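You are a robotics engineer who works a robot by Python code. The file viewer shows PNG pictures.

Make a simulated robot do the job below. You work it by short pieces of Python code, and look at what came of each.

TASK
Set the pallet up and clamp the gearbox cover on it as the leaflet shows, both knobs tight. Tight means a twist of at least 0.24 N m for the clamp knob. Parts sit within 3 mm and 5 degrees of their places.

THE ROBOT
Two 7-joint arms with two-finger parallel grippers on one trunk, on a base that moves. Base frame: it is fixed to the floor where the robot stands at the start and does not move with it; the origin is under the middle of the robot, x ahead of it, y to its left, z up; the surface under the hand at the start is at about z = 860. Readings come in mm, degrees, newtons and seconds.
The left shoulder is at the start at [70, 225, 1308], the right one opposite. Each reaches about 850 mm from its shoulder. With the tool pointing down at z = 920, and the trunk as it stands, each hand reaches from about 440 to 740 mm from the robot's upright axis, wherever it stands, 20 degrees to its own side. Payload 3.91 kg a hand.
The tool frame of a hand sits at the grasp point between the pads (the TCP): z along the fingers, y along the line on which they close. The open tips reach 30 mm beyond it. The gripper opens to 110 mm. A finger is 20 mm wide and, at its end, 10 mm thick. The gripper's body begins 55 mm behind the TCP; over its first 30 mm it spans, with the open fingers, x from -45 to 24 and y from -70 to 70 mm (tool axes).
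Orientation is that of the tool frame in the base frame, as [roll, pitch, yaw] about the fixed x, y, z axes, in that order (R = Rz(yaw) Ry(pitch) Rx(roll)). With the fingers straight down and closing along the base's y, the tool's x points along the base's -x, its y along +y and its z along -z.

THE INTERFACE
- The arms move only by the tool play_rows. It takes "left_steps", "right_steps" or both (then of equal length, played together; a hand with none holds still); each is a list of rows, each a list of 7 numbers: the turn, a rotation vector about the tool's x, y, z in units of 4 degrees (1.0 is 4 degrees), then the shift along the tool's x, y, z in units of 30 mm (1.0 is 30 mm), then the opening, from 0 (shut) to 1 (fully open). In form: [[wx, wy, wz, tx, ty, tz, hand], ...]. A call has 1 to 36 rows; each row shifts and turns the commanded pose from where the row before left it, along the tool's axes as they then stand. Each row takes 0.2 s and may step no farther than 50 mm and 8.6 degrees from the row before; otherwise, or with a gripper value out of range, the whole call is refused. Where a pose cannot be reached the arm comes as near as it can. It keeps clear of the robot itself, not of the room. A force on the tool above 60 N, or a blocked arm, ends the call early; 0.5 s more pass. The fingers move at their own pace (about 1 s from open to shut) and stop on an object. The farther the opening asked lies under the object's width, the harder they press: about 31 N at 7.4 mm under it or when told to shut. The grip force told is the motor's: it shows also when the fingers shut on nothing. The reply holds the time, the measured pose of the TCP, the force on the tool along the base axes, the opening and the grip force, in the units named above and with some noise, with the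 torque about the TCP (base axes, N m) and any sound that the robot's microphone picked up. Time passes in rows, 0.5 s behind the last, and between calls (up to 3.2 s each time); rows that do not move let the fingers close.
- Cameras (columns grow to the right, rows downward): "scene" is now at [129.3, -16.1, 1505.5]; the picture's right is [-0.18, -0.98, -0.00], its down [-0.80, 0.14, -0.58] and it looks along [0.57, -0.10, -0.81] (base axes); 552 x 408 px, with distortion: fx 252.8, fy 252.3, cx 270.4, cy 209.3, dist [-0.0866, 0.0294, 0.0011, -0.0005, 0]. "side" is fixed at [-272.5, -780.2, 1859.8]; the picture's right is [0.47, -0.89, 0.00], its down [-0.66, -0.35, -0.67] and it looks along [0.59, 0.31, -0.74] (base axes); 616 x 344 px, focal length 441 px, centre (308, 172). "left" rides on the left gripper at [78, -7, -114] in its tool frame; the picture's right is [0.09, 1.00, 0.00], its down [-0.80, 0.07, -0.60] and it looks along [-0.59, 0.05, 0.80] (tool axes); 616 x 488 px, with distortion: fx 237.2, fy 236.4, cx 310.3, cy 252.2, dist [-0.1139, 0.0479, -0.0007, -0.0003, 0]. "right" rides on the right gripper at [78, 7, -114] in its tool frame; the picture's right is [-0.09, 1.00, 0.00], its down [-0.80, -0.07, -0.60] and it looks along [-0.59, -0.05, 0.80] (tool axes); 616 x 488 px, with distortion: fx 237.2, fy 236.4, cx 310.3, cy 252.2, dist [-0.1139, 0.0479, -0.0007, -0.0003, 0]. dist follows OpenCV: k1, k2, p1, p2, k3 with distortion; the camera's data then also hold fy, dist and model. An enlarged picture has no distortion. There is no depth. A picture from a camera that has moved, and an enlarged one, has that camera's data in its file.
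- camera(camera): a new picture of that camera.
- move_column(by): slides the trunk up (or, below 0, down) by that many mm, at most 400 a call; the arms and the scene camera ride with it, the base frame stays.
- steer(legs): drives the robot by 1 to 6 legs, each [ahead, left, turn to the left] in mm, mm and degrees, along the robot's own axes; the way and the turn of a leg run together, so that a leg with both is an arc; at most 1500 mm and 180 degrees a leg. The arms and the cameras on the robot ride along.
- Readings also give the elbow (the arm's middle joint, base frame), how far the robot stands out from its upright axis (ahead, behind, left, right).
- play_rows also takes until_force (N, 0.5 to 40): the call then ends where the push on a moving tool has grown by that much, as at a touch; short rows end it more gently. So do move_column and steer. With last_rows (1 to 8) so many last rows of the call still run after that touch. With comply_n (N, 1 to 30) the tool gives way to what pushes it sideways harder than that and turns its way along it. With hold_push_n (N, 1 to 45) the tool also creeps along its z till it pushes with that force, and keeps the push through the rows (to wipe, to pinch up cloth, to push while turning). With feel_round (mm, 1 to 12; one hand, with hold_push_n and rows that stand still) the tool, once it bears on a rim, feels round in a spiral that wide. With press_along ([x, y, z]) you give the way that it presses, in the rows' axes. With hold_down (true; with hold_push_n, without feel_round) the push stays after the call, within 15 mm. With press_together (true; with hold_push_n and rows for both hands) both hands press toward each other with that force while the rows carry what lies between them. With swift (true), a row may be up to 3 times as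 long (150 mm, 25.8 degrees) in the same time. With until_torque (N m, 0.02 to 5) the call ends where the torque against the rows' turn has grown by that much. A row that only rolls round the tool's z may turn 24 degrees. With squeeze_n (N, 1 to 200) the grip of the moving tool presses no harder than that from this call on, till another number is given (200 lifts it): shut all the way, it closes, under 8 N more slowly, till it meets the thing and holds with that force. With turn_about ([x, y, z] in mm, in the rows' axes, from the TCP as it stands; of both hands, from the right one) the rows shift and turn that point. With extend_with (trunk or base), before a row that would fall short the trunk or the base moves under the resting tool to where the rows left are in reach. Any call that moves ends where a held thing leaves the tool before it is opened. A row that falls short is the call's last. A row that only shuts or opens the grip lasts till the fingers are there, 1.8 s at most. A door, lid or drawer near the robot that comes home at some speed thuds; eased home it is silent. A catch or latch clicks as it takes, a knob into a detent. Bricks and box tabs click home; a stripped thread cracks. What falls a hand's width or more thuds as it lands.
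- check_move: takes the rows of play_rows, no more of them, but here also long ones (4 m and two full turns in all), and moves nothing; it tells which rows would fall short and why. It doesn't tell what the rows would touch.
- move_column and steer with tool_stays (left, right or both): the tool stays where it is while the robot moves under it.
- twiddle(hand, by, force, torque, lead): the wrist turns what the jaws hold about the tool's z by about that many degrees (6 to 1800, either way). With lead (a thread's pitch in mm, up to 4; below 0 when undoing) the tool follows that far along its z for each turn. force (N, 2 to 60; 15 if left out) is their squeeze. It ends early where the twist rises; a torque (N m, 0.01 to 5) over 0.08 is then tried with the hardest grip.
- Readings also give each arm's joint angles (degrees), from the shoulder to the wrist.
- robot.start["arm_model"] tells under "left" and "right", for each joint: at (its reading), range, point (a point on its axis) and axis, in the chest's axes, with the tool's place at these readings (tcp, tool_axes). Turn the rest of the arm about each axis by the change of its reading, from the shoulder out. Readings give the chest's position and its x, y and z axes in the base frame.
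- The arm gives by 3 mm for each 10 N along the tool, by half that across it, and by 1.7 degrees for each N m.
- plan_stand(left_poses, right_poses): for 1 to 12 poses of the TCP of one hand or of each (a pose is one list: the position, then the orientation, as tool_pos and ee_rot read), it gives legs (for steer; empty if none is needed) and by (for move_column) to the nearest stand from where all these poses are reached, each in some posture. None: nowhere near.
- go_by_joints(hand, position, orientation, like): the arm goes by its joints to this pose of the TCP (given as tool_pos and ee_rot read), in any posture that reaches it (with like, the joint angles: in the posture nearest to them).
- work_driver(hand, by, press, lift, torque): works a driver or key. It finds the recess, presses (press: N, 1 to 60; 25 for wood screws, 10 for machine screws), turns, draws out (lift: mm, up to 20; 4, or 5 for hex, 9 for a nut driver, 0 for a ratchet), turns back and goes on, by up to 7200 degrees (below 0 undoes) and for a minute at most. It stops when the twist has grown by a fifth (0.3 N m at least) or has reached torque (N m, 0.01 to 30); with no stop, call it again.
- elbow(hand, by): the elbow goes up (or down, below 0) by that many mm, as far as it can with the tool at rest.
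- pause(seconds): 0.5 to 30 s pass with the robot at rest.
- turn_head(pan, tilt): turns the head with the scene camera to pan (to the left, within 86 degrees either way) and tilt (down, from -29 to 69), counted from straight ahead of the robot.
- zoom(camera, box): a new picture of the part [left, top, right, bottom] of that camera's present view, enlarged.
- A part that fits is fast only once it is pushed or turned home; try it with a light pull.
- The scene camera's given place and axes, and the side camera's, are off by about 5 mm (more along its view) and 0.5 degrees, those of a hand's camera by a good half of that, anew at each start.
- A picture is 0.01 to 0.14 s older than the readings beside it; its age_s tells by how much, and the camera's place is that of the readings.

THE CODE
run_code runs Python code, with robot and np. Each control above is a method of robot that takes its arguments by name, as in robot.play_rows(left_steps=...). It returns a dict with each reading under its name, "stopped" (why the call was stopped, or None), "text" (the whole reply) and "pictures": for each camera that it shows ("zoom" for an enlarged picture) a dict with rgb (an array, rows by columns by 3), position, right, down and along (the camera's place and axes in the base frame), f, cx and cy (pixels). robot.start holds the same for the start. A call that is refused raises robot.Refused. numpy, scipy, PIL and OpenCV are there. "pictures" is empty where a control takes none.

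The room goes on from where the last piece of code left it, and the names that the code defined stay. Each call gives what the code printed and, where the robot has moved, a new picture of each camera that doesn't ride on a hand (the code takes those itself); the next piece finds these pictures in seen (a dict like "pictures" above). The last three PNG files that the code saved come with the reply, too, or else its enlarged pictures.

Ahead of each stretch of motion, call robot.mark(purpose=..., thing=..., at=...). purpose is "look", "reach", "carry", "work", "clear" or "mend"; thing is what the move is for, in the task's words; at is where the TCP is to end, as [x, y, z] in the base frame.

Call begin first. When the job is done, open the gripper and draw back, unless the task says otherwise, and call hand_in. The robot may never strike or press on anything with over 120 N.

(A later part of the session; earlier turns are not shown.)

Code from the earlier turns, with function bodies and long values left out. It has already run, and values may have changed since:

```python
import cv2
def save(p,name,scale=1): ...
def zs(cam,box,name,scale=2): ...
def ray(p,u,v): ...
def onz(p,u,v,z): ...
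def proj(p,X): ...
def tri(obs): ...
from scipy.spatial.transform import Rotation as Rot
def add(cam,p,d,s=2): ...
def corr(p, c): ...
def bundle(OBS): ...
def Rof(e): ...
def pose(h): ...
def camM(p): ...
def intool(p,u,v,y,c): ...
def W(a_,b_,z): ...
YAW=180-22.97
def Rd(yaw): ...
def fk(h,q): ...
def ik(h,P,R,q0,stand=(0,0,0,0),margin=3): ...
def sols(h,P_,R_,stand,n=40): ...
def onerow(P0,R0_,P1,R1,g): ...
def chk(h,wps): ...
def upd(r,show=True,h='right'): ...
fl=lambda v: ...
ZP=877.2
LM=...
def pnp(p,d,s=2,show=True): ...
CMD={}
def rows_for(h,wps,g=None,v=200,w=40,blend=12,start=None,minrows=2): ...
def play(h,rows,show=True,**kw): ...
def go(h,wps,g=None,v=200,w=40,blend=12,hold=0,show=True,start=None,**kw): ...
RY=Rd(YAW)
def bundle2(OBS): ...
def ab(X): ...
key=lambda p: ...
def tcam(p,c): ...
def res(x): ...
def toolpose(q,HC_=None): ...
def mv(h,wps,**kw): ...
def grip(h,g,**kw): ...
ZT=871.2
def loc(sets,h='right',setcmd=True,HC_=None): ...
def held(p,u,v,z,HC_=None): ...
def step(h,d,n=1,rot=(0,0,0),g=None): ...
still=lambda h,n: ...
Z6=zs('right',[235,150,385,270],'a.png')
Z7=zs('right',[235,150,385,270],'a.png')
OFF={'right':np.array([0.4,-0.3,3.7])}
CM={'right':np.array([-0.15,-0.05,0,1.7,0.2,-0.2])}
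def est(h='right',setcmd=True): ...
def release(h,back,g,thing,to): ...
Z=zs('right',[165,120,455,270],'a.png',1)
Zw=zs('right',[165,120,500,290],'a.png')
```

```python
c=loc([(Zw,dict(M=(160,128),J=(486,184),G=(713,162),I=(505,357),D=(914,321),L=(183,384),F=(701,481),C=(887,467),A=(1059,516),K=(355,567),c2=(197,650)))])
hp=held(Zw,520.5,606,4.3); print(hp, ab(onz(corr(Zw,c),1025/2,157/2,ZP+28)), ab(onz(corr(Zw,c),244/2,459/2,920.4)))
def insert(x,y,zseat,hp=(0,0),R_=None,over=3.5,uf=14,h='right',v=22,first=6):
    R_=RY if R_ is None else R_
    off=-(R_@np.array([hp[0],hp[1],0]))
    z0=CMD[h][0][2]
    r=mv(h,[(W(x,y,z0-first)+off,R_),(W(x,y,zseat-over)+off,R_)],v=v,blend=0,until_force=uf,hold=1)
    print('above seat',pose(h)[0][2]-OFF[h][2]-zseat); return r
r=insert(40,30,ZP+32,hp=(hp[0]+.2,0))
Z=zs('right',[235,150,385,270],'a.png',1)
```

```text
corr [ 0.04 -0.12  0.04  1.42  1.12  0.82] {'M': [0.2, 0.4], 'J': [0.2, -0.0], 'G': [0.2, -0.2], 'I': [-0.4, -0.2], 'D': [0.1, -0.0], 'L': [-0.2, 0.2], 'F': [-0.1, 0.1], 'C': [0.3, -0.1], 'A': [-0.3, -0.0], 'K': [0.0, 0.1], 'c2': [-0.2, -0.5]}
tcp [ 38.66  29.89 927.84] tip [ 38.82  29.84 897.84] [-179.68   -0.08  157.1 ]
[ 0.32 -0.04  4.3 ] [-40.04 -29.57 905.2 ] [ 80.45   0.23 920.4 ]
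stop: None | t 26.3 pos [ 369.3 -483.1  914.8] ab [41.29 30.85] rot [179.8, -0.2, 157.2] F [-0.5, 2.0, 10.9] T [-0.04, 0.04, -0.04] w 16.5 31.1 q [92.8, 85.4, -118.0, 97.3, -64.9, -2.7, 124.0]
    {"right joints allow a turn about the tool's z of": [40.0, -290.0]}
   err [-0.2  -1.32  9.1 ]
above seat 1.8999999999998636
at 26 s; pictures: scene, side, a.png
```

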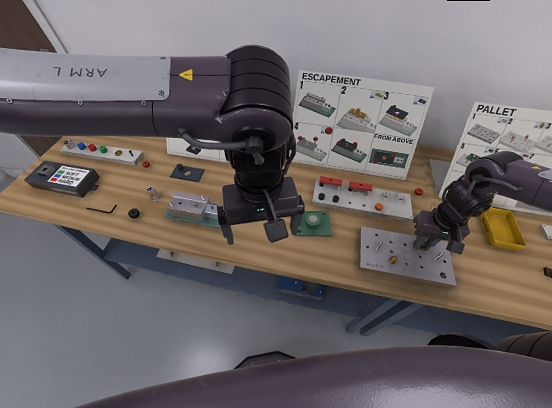

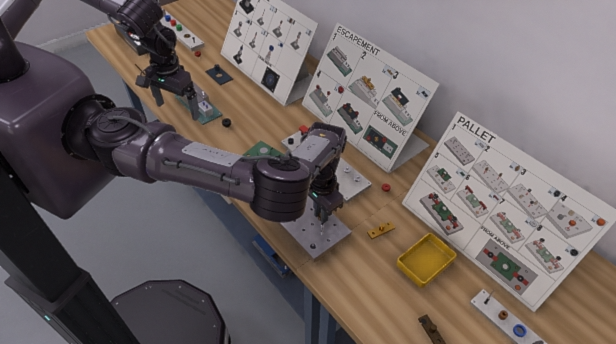

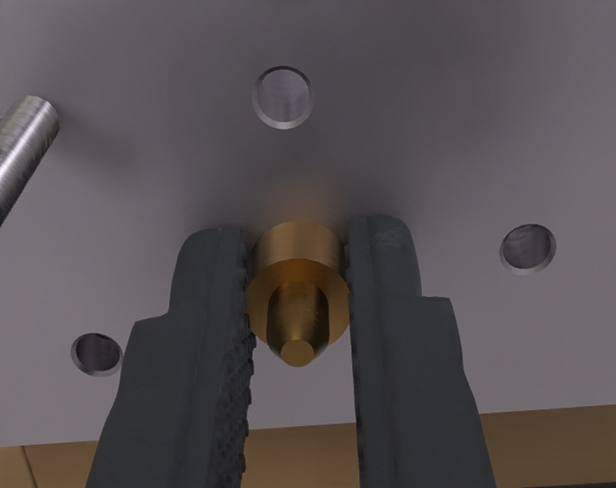

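```python
x2=lambda d:{k:(2*u,2*v) for k,(u,v) in d.items()}
c=loc([(Z,x2(dict(I=(283,97.5),F=(528,249.5),K=(97,355.5))))],setcmd=False)
def height(q,u,v,x,y):
    o,d=ray(q,u,v); t=((W(x,y,0)-o)[:2]@d[:2])/(d[:2]@d[:2]); X=o+t*d; return ab(X)-[0,0,ZP]
hh=height(corr(Z,c),297,353,40,30); print('pin2',hh)
c6=loc([(Z6,dict(G=(151,577),D=(624,816)))],setcmd=False); print('pin1',height(corr(Z6,c6),297.5,357.5,-40,-30))
if hh[2]<29.2:
    release('right',4,36,'second locating pin',W(40,30,914))
    robot.mark(purpose='reach',thing='rest button',at=fl(W(-205,150,907)))
    mv('right',[(W(40,30,956),RY),(W(-205,150,956),RY),(W(-205,150,930),RY)],v=180,blend=10)
    est()
    Z=zs('right',[165,120,455,270],'a.png',1)
```

```text
corr [-0.   -0.07  0.03  2.33 -0.12 -0.13] {'I': [0.1, 0.0], 'F': [-0.0, -0.0], 'K': [-0.1, 0.0]}
tcp [ 40.36  30.33 909.35] tip [ 40.27  30.19 879.35] [179.82  -0.27 157.05]
pin2 [40.38 29.96 28.27]
corr [-0.01  0.01  0.04  1.03 -0.01  0.64] {'G': [0.0, -0.0], 'D': [-0.0, 0.0]}
tcp [-40.26 -30.07 908.89] tip [-40.3  -30.22 878.89] [179.92  -0.29 157.03]
pin1 [-40.27 -29.97  28.36]
stop: None | t 27.4 pos [ 369.5 -483.3  914.9] ab [41.4  31.11] rot [179.8, -0.3, 156.7] F [0.9, -0.2, 0.2] T [0.02, -0.01, -0.02] w 35.8 0.2 q [92.8, 85.6, -117.7, 97.7, -65.3, -2.9, 124.7]
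    {"right joints allow a turn about the tool's z of": [40.0, -290.0]}
stop: None | t 30.1 pos [ 575.8 -303.5  934.7] ab [-204.65  150.88] rot [179.7, -0.4, 156.7] F [0.0, -0.1, -0.3] T [0.0, 0.0, 0.0] w 35.8 0.1 q [90.8, 37.8, -114.2, 66.9, -68.1, 9.8, 144.2]
    {"right joints allow a turn about the tool's z of": [30.0, -330.0]}
   err [ 0.68 -0.66  4.7 ]
est cam [-205.44  150.49  930.78] read [-204.77  150.4   931.  ] cmd [-205.  150.  930.] [179.85  -0.17 156.86]
at 30 s; pictures: scene, side, a.png
```

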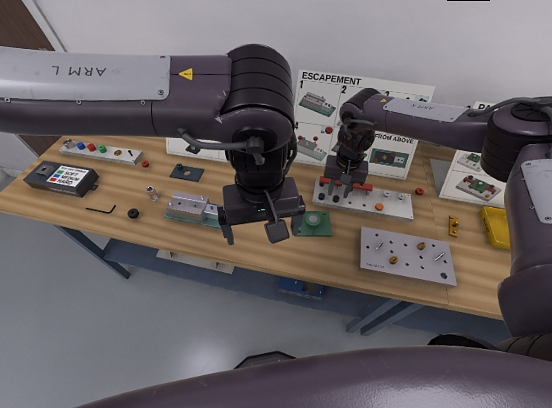

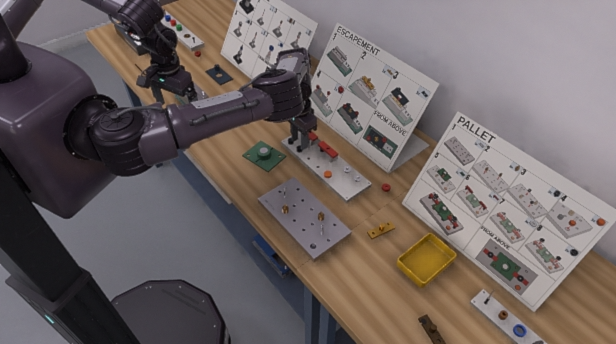

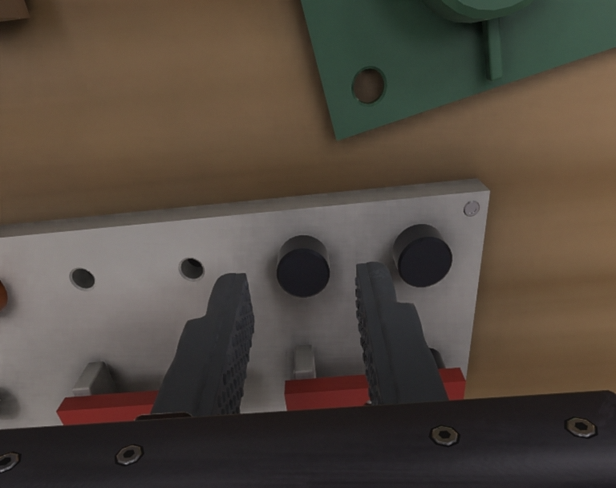

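```python
loc([(Z,x2(dict(t3=(191.5,269),t4=(82.5,279),but2=(303,274),but1=(425.5,262.5),tnl=(471.5,208.5),ch2=(369,85.5))))])
mv('right',[(W(-205,150,ZT+32),RY)],v=60)
grip('right',0)
robot.mark(purpose='carry',thing='rest button',at=fl(W(-40,30,913)))
mv('right',[(W(-205,150,948),RY),(W(-40,30,950),RY),(W(-40,30,926),RY)],v=160,blend=9)
est()
Zw=zs('right',[140,120,475,290],'a.png')
```

```text
corr [-0.1  -0.28 -0.04  2.01 -0.12  0.11] {'t3': [-0.2, 0.3], 't4': [-0.1, 0.1], 'but2': [0.4, -1.2], 'but1': [-0.7, -0.3], 'tnl': [0.1, 0.2], 'ch2': [0.2, 0.1]}
tcp [-205.22  150.29  930.28] tip [-205.27  150.12  900.28] [179.9   -0.34 156.56]
stop: None | t 31.3 pos [ 574.  -303.3  906.2] ab [-204.14  149.15] rot [179.7, 0.1, 157.2] F [-0.4, 0.1, 0.5] T [-0.03, 0.0, 0.0] w 35.8 0.1 q [87.4, 37.0, -114.3, 64.9, -64.9, 8.6, 143.2]
    {"right joints allow a turn about the tool's z of": [40.0, -330.0]}
   err [-1.12 -0.46  3.  ]
stop: None | t 32.0 pos [ 575.2 -303.3  905.8] ab [-204.6   150.25] rot [-179.8, 0.1, 157.1] F [0.4, 0.1, 1.1] T [-0.01, 0.0, -0.03] w 18.1 31.1 q [87.4, 36.4, -114.5, 64.5, -65.2, 8.5, 143.2]
    {'left_mean force': [-0.09, -0.13, 0.49], 'right_mean force': [-0.43, -0.24, 0.44], "right joints allow a turn about the tool's z of": [40.0, -330.0]}
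stop: None | t 34.5 pos [ 400.5 -410.2  927.8] ab [-38.    31.13] rot [-179.9, 0.2, 157.3] F [-0.4, 0.0, -0.3] T [0.01, -0.02, -0.01] w 18.1 31.2 q [94.6, 77.0, -117.4, 103.4, -67.3, -4.6, 138.0]
    {"right joints allow a turn about the tool's z of": [30.0, -310.0]}
   err [ 0.26 -2.28  1.8 ]
est cam [-37.44  31.37 924.87] read [-38.12  30.64 924.1 ] cmd [-40.  30. 926.] [-179.93    0.1   157.15]
at 34 s; pictures: scene, side, a.png
```

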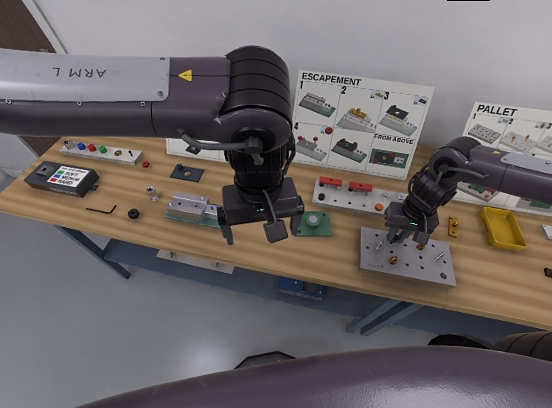

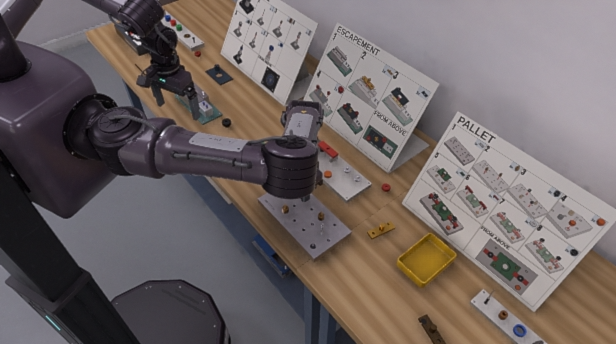

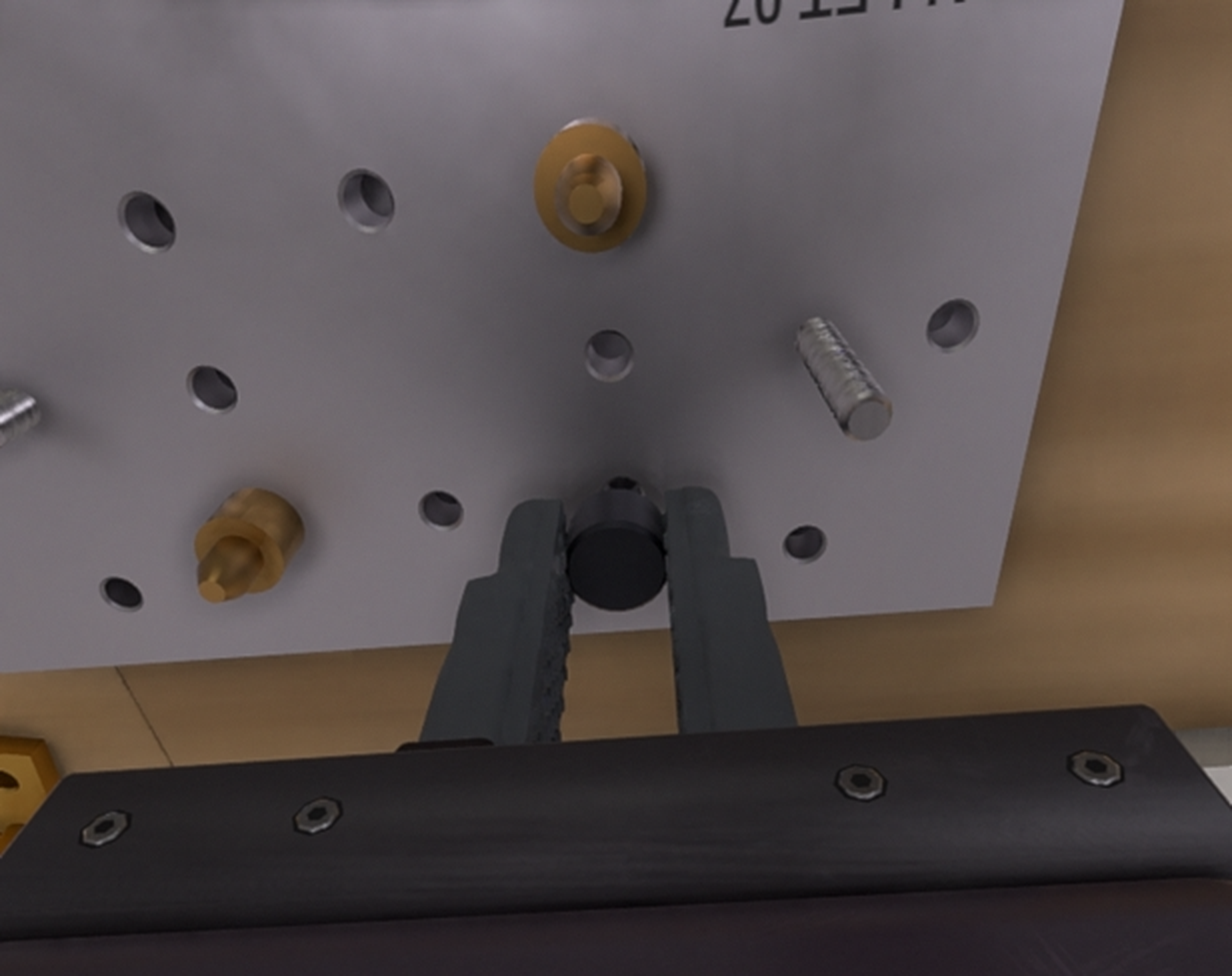

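```python
LM['pE']=W(-40,-30,ZP+28); LM['pH']=W(40,30,ZP+28); LM['s1']=W(-80,0,ZP+43.4); LM['s2']=W(80,0,ZP+43.4)
c=loc([(Zw,dict(J=(147,222),G=(366,202),I=(212,390),D=(609,356),B=(953,325),F=(441,511),A=(805,544),K=(122,594),c1=(994,605)))])
hp=held(Zw,617,564,19.1); print(hp, height(corr(Zw,c),870/2,421/2,-80,0))
r=insert(-39.5,30.1,ZP+31.1,hp=(hp[0],0),first=4)
Z=zs('right',[235,150,385,270],'a.png',1)
```

```text
corr [-0.07 -0.21  0.08  3.75 -0.47 -0.21] {'J': [0.1, 0.3], 'G': [-0.0, -0.6], 'I': [0.0, -0.0], 'D': [-0.1, -0.3], 'B': [0.1, 0.1], 'F': [0.1, -0.1], 'A': [0.1, 0.2], 'K': [-0.1, 0.2], 'c1': [-0.4, 0.0]}
tcp [-39.17  30.8  924.37] tip [-39.04  30.86 894.37] [-179.74    0.11  157.09]
[ 0.27  0.07 19.1 ] [-79.98   0.01  44.75]
stop: None | t 36.1 pos [ 400.8 -407.9  911.8] ab [-40.24  30.5 ] rot [179.8, 0.0, 157.2] F [-1.6, -0.6, 7.8] T [-0.1, 0.03, -0.02] w 18.1 30.5 q [92.0, 75.7, -117.9, 101.6, -64.1, -4.5, 137.5]
    {"right joints allow a turn about the tool's z of": [30.0, -310.0]}
   err [0.41 0.62 7.  ]
above seat -0.20000000000015916
at 36 s; pictures: scene, side, a.png
```

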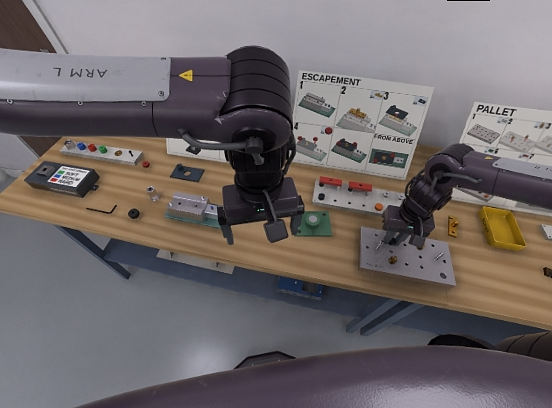

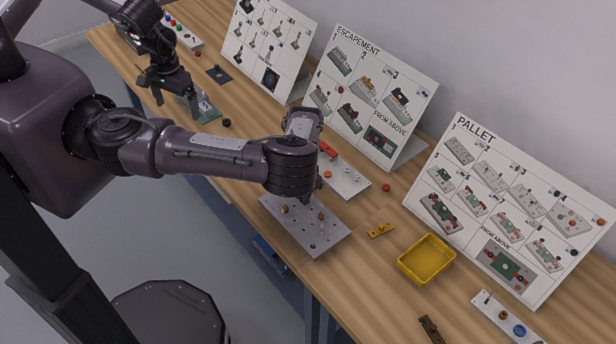

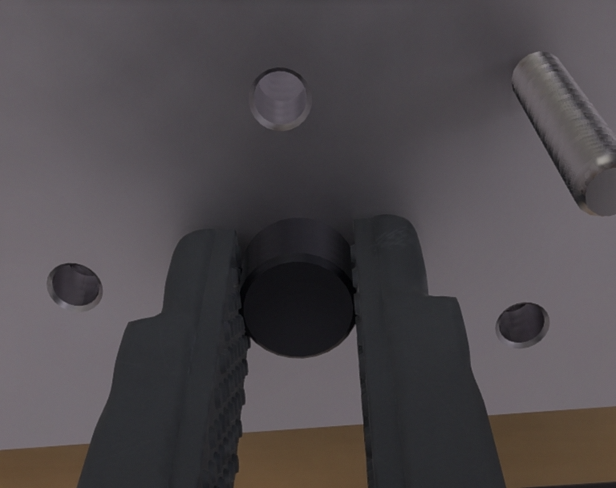

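```python
release('right',3,36,'rest button',W(-40,30,912))
robot.mark(purpose='reach',thing='second rest button',at=fl(W(-250,150,907)))
mv('right',[(W(-40,30,946),RY),(W(-250,150,948),RY),(W(-250,150,928),RY)],v=180,blend=9)
est()
Z=zs('right',[165,120,455,270],'a.png',1)
```

```text
stop: None | t 36.8 pos [ 401.6 -407.3  912. ] ab [-41.1   31.01] rot [179.7, 0.0, 157.2] F [0.9, 1.9, 2.5] T [0.02, 0.01, -0.02] w 35.2 0.0 q [92.1, 75.6, -117.8, 101.7, -64.1, -4.5, 137.6]
    {"right joints allow a turn about the tool's z of": [30.0, -310.0]}
stop: None | t 39.3 pos [ 591.2 -262.4  932.5] ab [-248.5   149.02] rot [179.7, 0.1, 157.2] F [-0.1, -0.3, -0.3] T [0.02, 0.0, 0.02] w 35.6 0.1 q [89.7, 31.4, -113.5, 63.1, -68.1, 10.1, 146.6]
    {"right joints allow a turn about the tool's z of": [30.0, -330.0]}
   err [-1.48 -0.99  4.5 ]
est cam [-250.15  148.03  930.07] read [-248.62  148.54  928.8 ] cmd [-250.  150.  928.] [179.84   0.08 157.1 ]
at 39 s; pictures: scene, side, a.png
```

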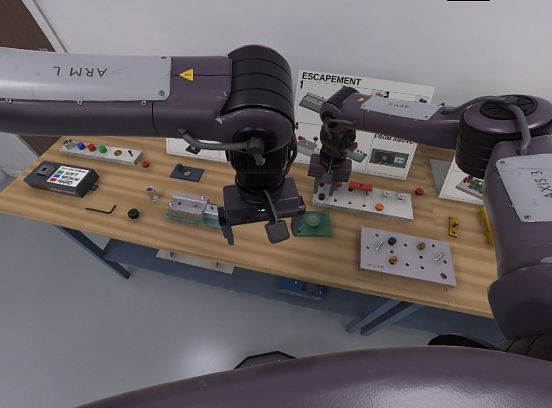

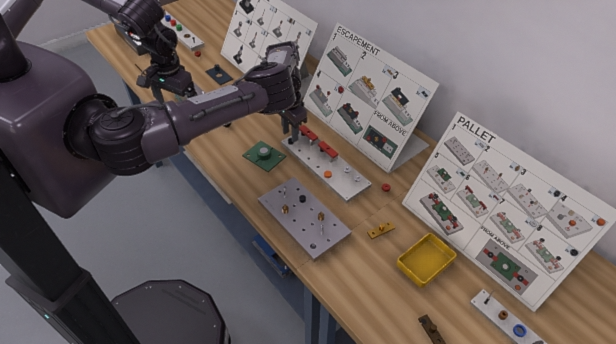

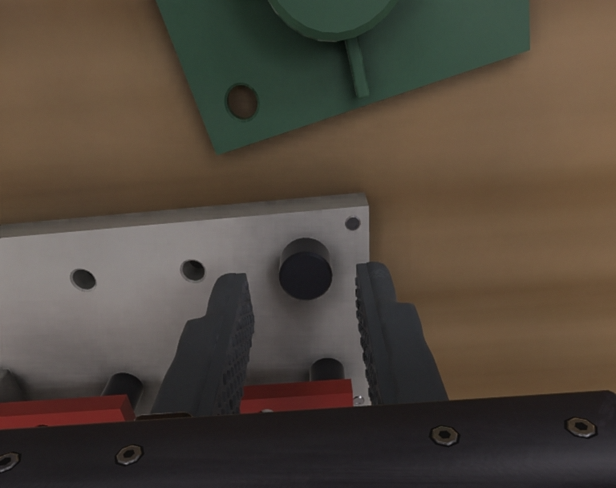

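```python
loc([(Z,x2(dict(t2=(192.5,270.5),t3=(83.5,280),but1=(306,276),tnl=(352.5,223.5),ch2=(242,101.5))))])
mv('right',[(W(-250,150,ZT+32),RY)],v=60)
grip('right',0)
robot.mark(purpose='carry',thing='second rest button',at=fl(W(40,-30,913)))
mv('right',[(W(-250,150,955),RY),(W(40,-30,964),RY),(W(40,-30,926),RY)],v=170,blend=10)
est()
Zw=zs('right',[165,130,500,290],'a.png')
```

```text
corr [-0.09 -0.07 -0.05  0.89  0.85  0.89] {'t2': [0.4, 0.4], 't3': [-0.4, -0.2], 'but1': [-0.2, -0.1], 'tnl': [0.1, -0.2], 'ch2': [0.0, 0.3]}
tcp [-249.21  149.    929.5 ] tip [-249.38  149.1   899.5 ] [179.69   0.17 157.15]
stop: None | t 40.5 pos [ 593.6 -260.   906.5] ab [-251.65  150.29] rot [179.7, 0.2, 157.1] F [0.0, 0.3, 0.0] T [0.0, 0.03, -0.03] w 35.6 0.0 q [86.5, 29.7, -113.7, 59.6, -65.6, 9.7, 145.5]
    {"right joints allow a turn about the tool's z of": [30.0, -330.0]}
   err [0.92 1.41 3.3 ]
stop: None | t 41.2 pos [ 593.8 -260.4  907. ] ab [-251.36  150.63] rot [179.9, 0.1, 157.3] F [0.1, 0.3, -0.2] T [-0.03, 0.02, 0.02] w 18.6 31.4 q [86.5, 29.5, -113.8, 59.4, -65.9, 9.7, 145.5]
    {'left_mean force': [0.42, -0.12, 0.17], 'right_mean force': [0.13, 0.03, 0.11], "right joints allow a turn about the tool's z of": [30.0, -330.0]}
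stop: None | t 44.5 pos [ 313.6 -459.8  928.4] ab [ 41.58 -29.53] rot [180.0, 0.2, 157.3] F [-0.3, -0.2, 0.1] T [-0.04, 0.0, 0.04] w 18.6 31.6 q [97.9, 97.5, -119.5, 111.9, -69.8, -9.1, 125.9]
    {"right joints allow a turn about the tool's z of": [40.0, -290.0]}
   err [-0.18 -1.64  2.4 ]
est cam [ 42.02 -28.9  926.94] read [ 41.46 -30.01 924.7 ] cmd [ 40. -30. 926.] [-180.      0.12  157.13]
at 44 s; pictures: scene, side, a.png
```

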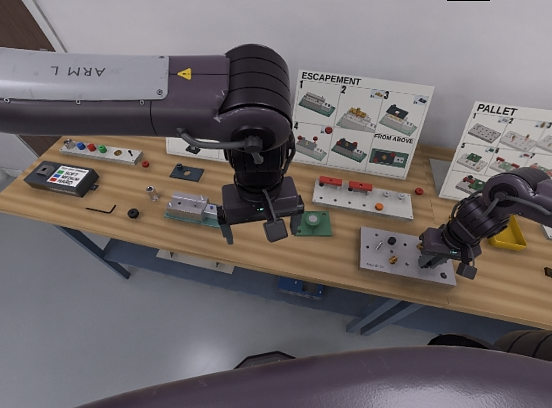

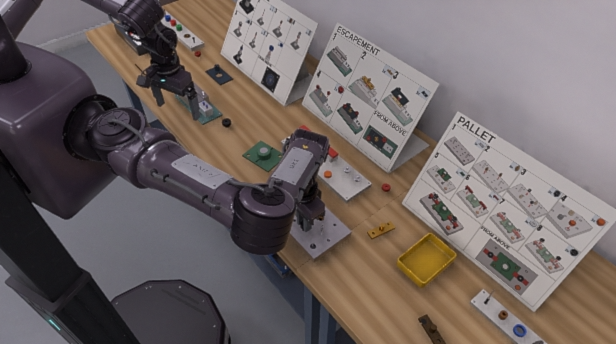

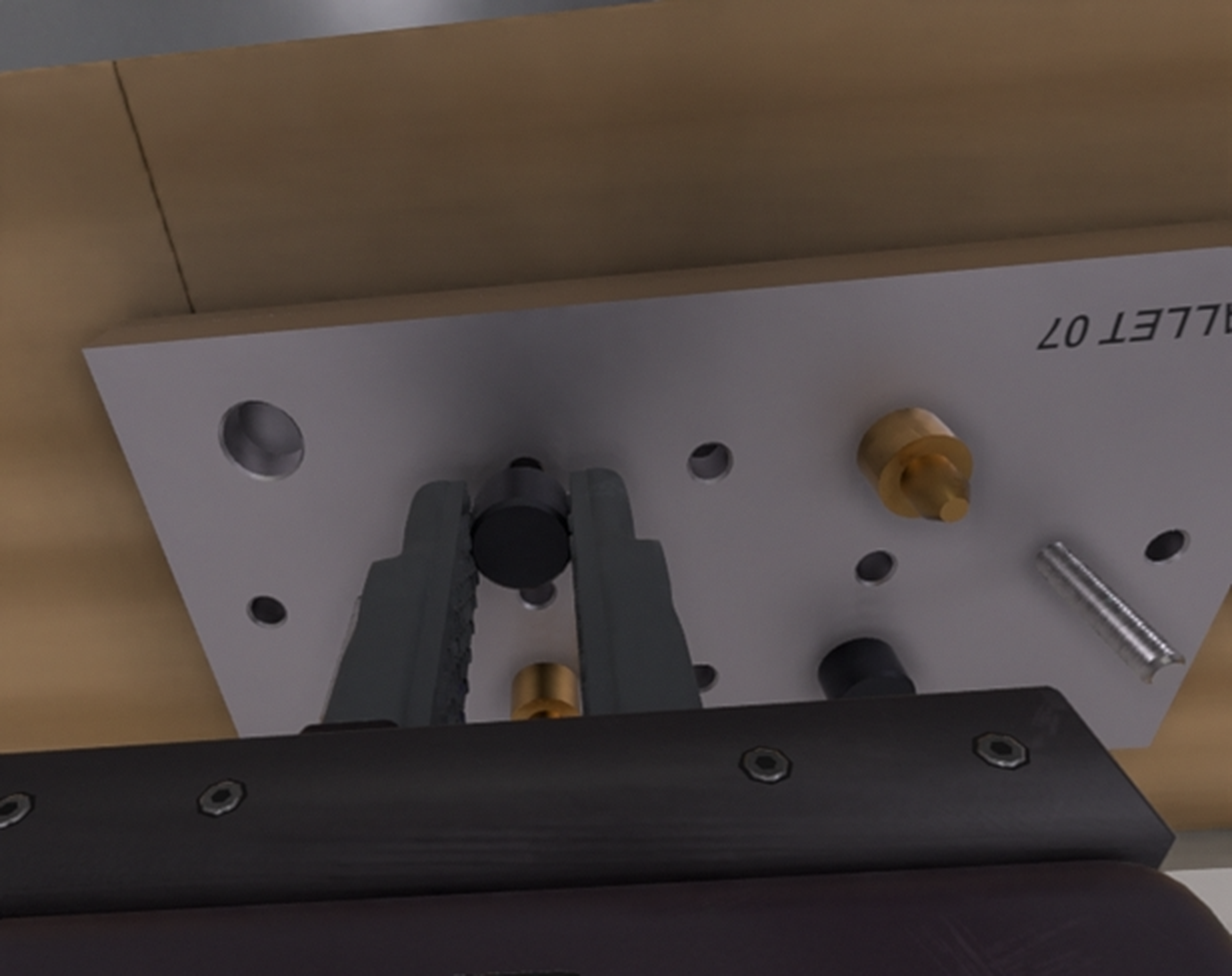

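```python
c=loc([(Zw,dict(c3=(82,349),M=(261,440),L=(267,611),G=(710,462),D=(875,568),B=(1167,546),c1=(1149,746)))])
hp=held(Zw,521,545,19.7); print(hp)
d=ab(CMD['right'][0])[:2]-[40,-30]
r=insert(40+.25*d[0],-30+.25*d[1],ZP+31.7,hp=(hp[0],0),first=4)
Z=zs('right',[235,150,385,270],'a.png',1)
```

```text
corr [-0.04 -0.08  0.02  3.14 -0.82  0.33] {'c3': [-0.0, -0.5], 'M': [0.2, 0.4], 'L': [-0.1, 0.1], 'G': [-0.2, 0.1], 'D': [0.2, -0.3], 'B': [-0.2, 0.3], 'c1': [0.2, -0.1]}
tcp [ 40.59 -29.5  925.76] tip [ 40.59 -29.42 895.76] [-180.      0.15  157.11]
[ 0.07 -0.03 19.7 ]
stop: None | t 46.1 pos [ 314.9 -458.2  912.6] ab [ 39.6  -28.95] rot [-179.9, -0.1, 157.2] F [0.2, -1.3, 8.3] T [-0.04, -0.01, 0.01] w 18.6 30.7 q [95.8, 95.3, -121.3, 110.1, -66.0, -9.1, 125.8]
    {"right joints allow a turn about the tool's z of": [40.0, -290.0]}
   err [1.   0.17 7.2 ]
above seat -1.1368683772161603e-13
at 46 s; pictures: scene, side, a.png
```

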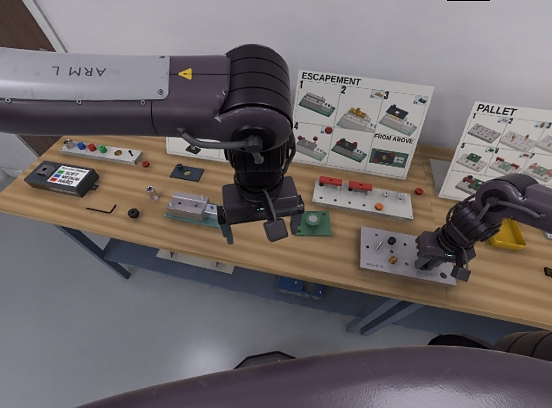

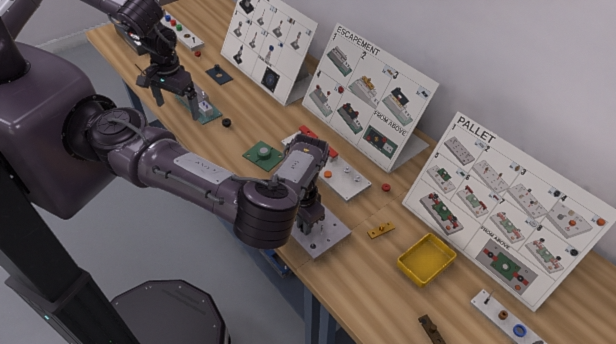

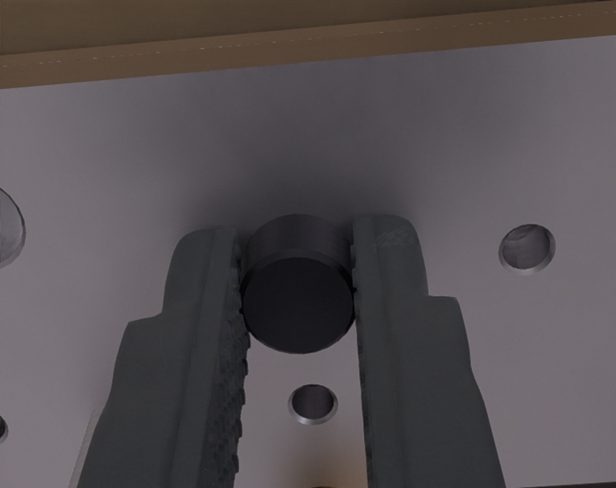

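```python
release('right',3,40,'second rest button',W(40,-30,913))
robot.mark(purpose='reach',thing='orange plug',at=fl(W(-70,150,906)))
mv('right',[(W(40,-30,956),RY),(W(-70,150,950),RY),(W(-70,150,926),RY)],v=170,blend=9)
est()
Z=zs('right',[165,120,455,270],'a.png',2)
```

```text
stop: None | t 47.1 pos [ 313.7 -458.7  911.6] ab [ 40.53 -29.86] rot [-180.0, -0.2, 157.2] F [-0.7, -0.2, -0.6] T [-0.01, -0.03, 0.0] w 40.5 0.1 q [95.7, 95.4, -121.2, 110.3, -66.0, -9.2, 125.9]
    {"right joints allow a turn about the tool's z of": [40.0, -290.0]}
stop: None | t 49.8 pos [ 522.5 -425.   929.3] ab [-71.99 149.23] rot [-179.9, -0.2, 157.2] F [-0.6, -0.7, 0.0] T [0.0, 0.02, 0.0] w 40.5 0.0 q [93.0, 55.1, -118.1, 72.5, -65.9, 9.0, 131.7]
    {"right joints allow a turn about the tool's z of": [40.0, -310.0]}
   err [0.06 2.13 3.3 ]
est cam [-72.07 149.85 927.59] read [-72.11 148.74 925.6 ] cmd [-70. 150. 926.] [-179.97   -0.07  157.11]
at 50 s; pictures: scene, side, a.png
```

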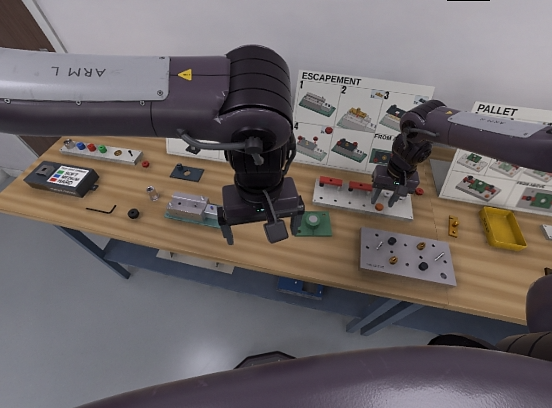

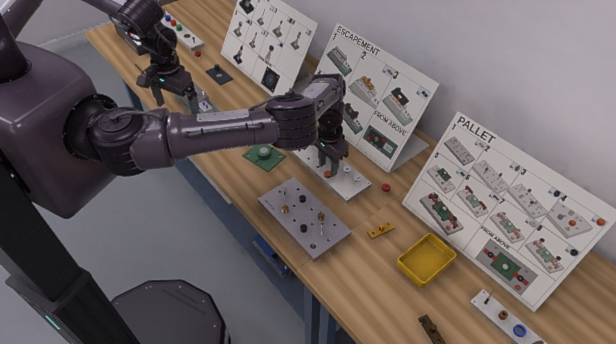

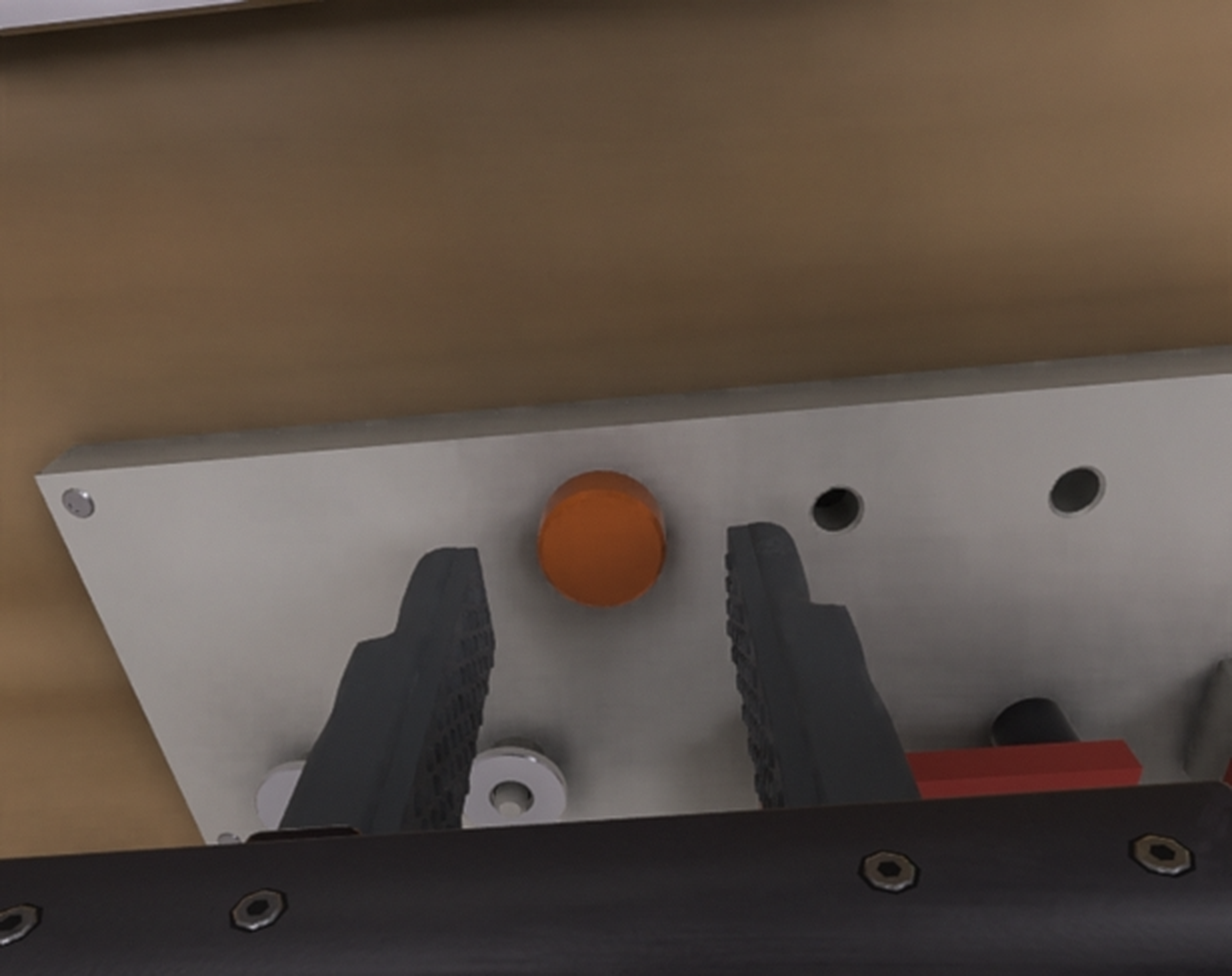

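```python
LM['plug']=W(-70,150,ZT+8)
loc([(Z,dict(t4=(838,509),t3=(1077,491),tnr=(78,502),plug=(602,549)))])
mv('right',[(W(-70.3,150,ZT+31.5),RY)],v=60)
grip('right',0)
robot.mark(purpose='carry',thing='orange plug',at=fl(W(95,-43,912)))
mv('right',[(W(-70,150,965),RY),(W(95,-43,982),RY),(W(95,-43,926),RY)],v=170,blend=12)
est()
Zw=zs('right',[230,140,560,290],'a.png')
Z=zs('right',[235,150,385,270],'b.png',1)
```

```text
corr [-0.03 -0.03  0.05  0.44 -0.33  1.55] {'t4': [-0.4, 0.5], 't3': [0.1, -0.0], 'tnr': [-0.0, 0.1], 'plug': [0.2, -1.3]}
tcp [-70.85 150.11 925.71] tip [-70.87 150.02 895.71] [179.96  -0.18 157.16]
stop: None | t 51.2 pos [ 523.  -427.2  905.2] ab [-70.16 150.55] rot [-179.9, -0.2, 157.2] F [0.1, 0.5, 0.4] T [0.01, 0.0, 0.02] w 40.5 0.0 q [89.7, 53.9, -117.9, 70.3, -63.1, 8.9, 131.3]
    {"right joints allow a turn about the tool's z of": [50.0, -310.0]}
   err [ 0.45 -0.34  2.5 ]
stop: None | t 52.2 pos [ 522.9 -427.4  906.2] ab [-69.93 150.53] rot [-180.0, -0.2, 157.2] F [-0.9, 0.1, 0.0] T [0.03, 0.03, 0.03] w 22.6 31.7 q [89.6, 53.8, -117.9, 70.0, -63.1, 9.1, 131.3]
    {'left_mean force': [0.2, 0.23, 0.02], 'right_mean force': [-0.02, 0.18, 0.22], "right joints allow a turn about the tool's z of": [50.0, -310.0]}
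stop: None | t 55.8 pos [ 280.8 -504.   929.8] ab [ 95.08 -42.48] rot [-180.0, -0.2, 157.2] F [-0.5, 0.0, 0.0] T [0.05, 0.01, 0.0] w 22.6 30.7 q [85.5, 104.2, -108.6, 109.7, -67.9, -6.5, 116.8]
    {"right joints allow a turn about the tool's z of": [50.0, -290.0]}
   err [ 0.45 -0.27  3.8 ]
est cam [ 94.99 -41.98 926.41] read [ 94.96 -42.96 926.1 ] cmd [ 95. -43. 926.] [180.    -0.08 157.1 ]
at 56 s; pictures: scene, side, a.png, b.png
```

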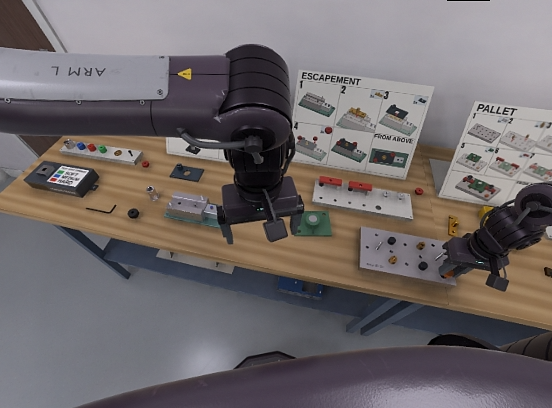

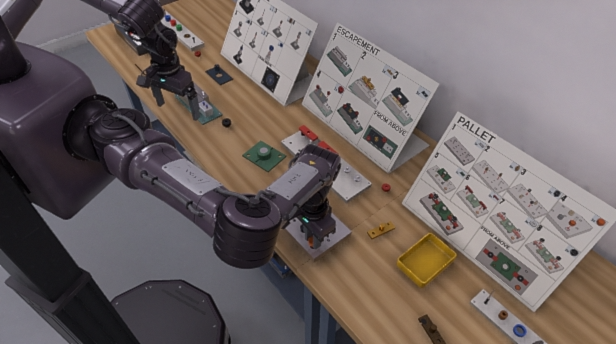

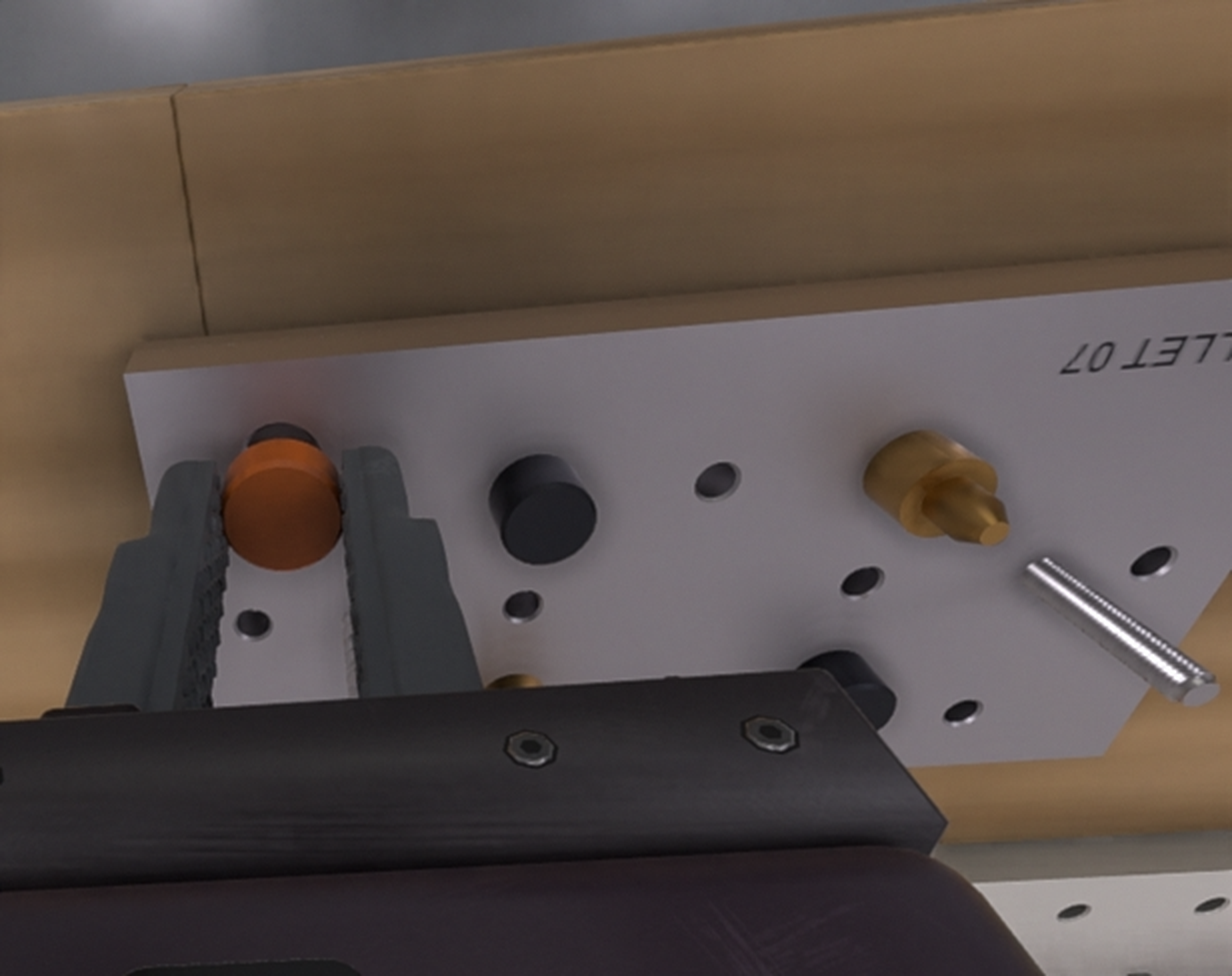

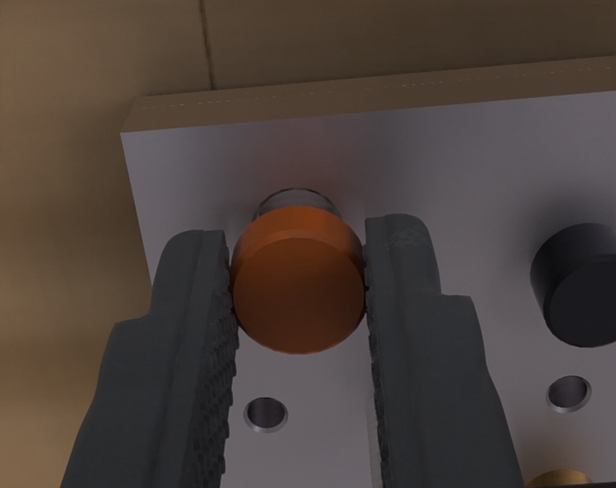

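```python
c=loc([(Zw,dict(c3=(123,374),L=(253,625),I=(523,607),G=(717,482),D=(863,582),B=(1154,563),A=(964,712),c1=(1105,755))),(Z,x2(dict(c3=(121,133),L=(265.5,414.5),I=(568.5,394))))])
hp=held(Z,597,590,23.2); print(hp)
d=ab(CMD['right'][0])[:2]-[95,-43]
r=insert(95+.2*d[0],-43+.2*d[1],ZP+31.2,hp=(hp[0],0),first=4)
print(r['text'][-200:])
Z=zs('right',[235,150,385,270],'a.png',1)
```

```text
corr [-0.01 -0.3   0.02  2.93 -0.83 -1.51] {'c3': [-0.5, -0.0], 'L': [0.7, 0.3], 'I': [0.1, -0.1], 'G': [0.0, -0.1], 'D': [-0.3, 0.3], 'B': [0.2, -0.3], 'A': [-0.0, 0.2], 'c1': [-0.3, 0.3]}
tcp [ 94.21 -43.81 926.68] tip [ 94.29 -43.95 896.68] [-179.84   -0.28  156.97]
[-0.34 -0.06 23.2 ]
stop: None | t 57.7 pos [ 280.7 -505.1  912.4] ab [ 96.13 -42.14] rot [179.9, 0.2, 157.3] F [0.1, -1.3, 12.3] T [0.0, 0.11, -0.02] w 22.6 30.7 q [83.8, 102.5, -110.9, 107.8, -63.5, -6.8, 116.2]
    {"right joints allow a turn about the tool's z of": [50.0, -290.0], 'heard': 'snap'}
   err [ 0.76 -1.72  7.5 ]
above seat 0.29999999999984084
nds out: [418.0, 265.0, 301.0, 580.0]
chest position: [3.4, -1.5, 1308.6]
chest axes: [[1.0, -0.0001, -0.0022], [0.0001, 1.0, 0.0013], [0.0022, -0.0013, 1.0]]
head pan, tilt: [-10.2, 54.3]
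heard: snap
at 58 s; pictures: scene, side, a.png
```

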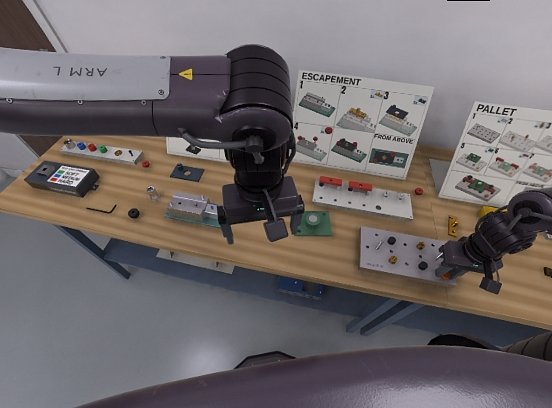

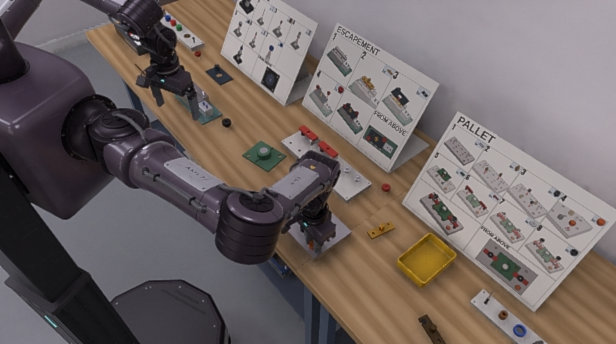

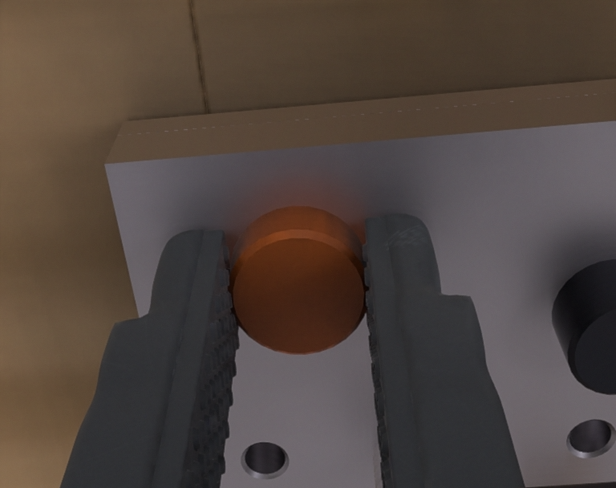

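```python
robot.mark(purpose='work',thing='orange plug',at=fl(W(95,-43,912.5)))
r=play('right',step('right',(0,0,-5),2)+still('right',2))
Zb=zs('right',[235,150,385,270],'a.png',1)
def shift(p,q,box):
    l,t,r_,b_=box; g=lambda z:cv2.cvtColor(z['rgb'],cv2.COLOR_RGB2GRAY).astype(np.float32)
    m=cv2.matchTemplate(g(q),g(p)[t:b_,l:r_],cv2.TM_CCOEFF_NORMED); y,x=np.unravel_index(m.argmax(),m.shape); return x-l,y-t,m.max()
print(shift(Z,Zb,(80,100,170,200)))
```

```text
stop: None | t 58.5 pos [ 280.7 -505.1  912.4] ab [ 96.13 -42.14] rot [179.9, 0.1, 157.3] F [-1.0, -0.4, 0.0] T [-0.03, 0.04, 0.0] w 22.6 31.2 q [83.7, 102.8, -110.7, 108.1, -63.6, -6.9, 116.3]
    {'left_mean force': [-0.11, -0.29, 0.04], 'right_mean force': [-0.68, 0.23, 1.04], "right joints allow a turn about the tool's z of": [50.0, -290.0]}
(np.int64(0), np.int64(0), np.float32(0.99526477))
at 59 s; pictures: scene, side, a.png
```

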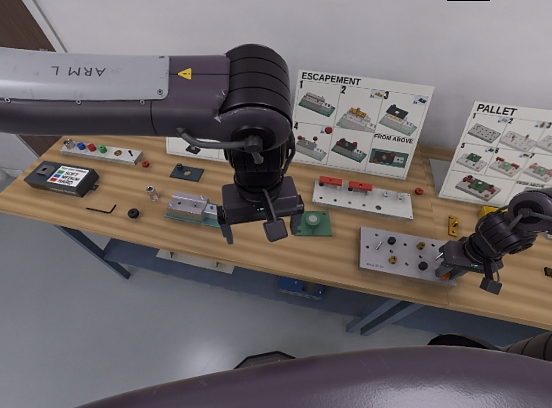

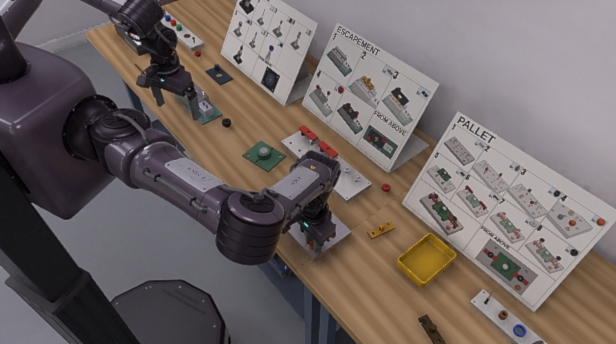

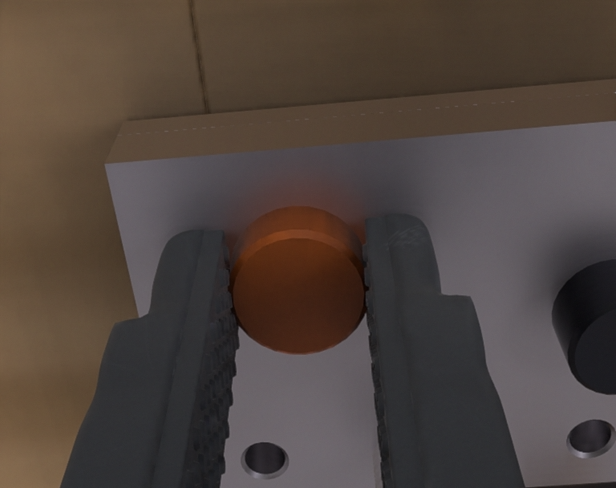

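```python
r=play('right',step('right',(0,0,-1.5),1)+still('right',2))
Zb=zs('right',[235,150,385,270],'b.png',1); sh=shift(Z,Zb,(80,100,170,200)); print(sh)
if abs(sh[0])+abs(sh[1])<=1:
    release('right',0,60,'orange plug',W(95,-43,913))
    RC=Rd(YAW+11.86)
    robot.mark(purpose='reach',thing='gearbox cover',at=fl(W(-266.2,56.4,899)))
    mv('right',[(W(95,-43,975),RY),(W(-266.2,56.4,975),RC),(W(-266.2,56.4,932),RC)],v=200,blend=14)
    est()
    Zw=zs('right',[120,100,440,270],'a.png')
```

```text
stop: None | t 59.2 pos [ 280.7 -505.1  912.4] ab [ 96.13 -42.14] rot [179.9, 0.1, 157.3] F [-0.4, -0.4, -6.0] T [0.01, 0.03, -0.01] w 22.6 31.1 q [83.7, 102.9, -110.6, 108.3, -63.6, -6.9, 116.4]
    {'left_mean force': [0.61, -0.17, 0.02], 'right_mean force': [-0.7, 0.94, -5.66], "right joints allow a turn about the tool's z of": [50.0, -290.0]}
(np.int64(0), np.int64(0), np.float32(0.9949064))
stop: None | t 60.8 pos [ 281.  -504.9  912.3] ab [ 95.83 -41.94] rot [179.9, 0.1, 157.3] F [-0.1, 0.4, -0.4] T [0.02, -0.01, -0.01] w 59.4 0.0 q [83.6, 102.7, -110.7, 108.1, -63.6, -6.8, 116.4]
    {'left_mean force': [-0.01, -0.17, -0.07], 'right_mean force': [-0.04, -0.45, -0.01], "right joints allow a turn about the tool's z of": [50.0, -290.0]}
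stop: None | t 64.8 pos [ 512.4 -210.1  938.4] ab [-265.9    56.06] rot [-179.9, 0.1, 168.7] F [-0.5, 0.7, -0.8] T [-0.02, -0.03, 0.0] w 59.4 0.0 q [91.9, 38.6, -111.8, 88.7, -69.3, 1.5, 151.5]
    {"right joints allow a turn about the tool's z of": [20.0, -330.0]}
   err [-0.43 -0.14  6.4 ]
est cam [-264.83   55.92  936.33] read [-266.02   55.57  934.7 ] cmd [-266.2   56.4  932. ] [-179.95    0.1   168.75]
at 65 s; pictures: scene, side, b.png, a.png
```

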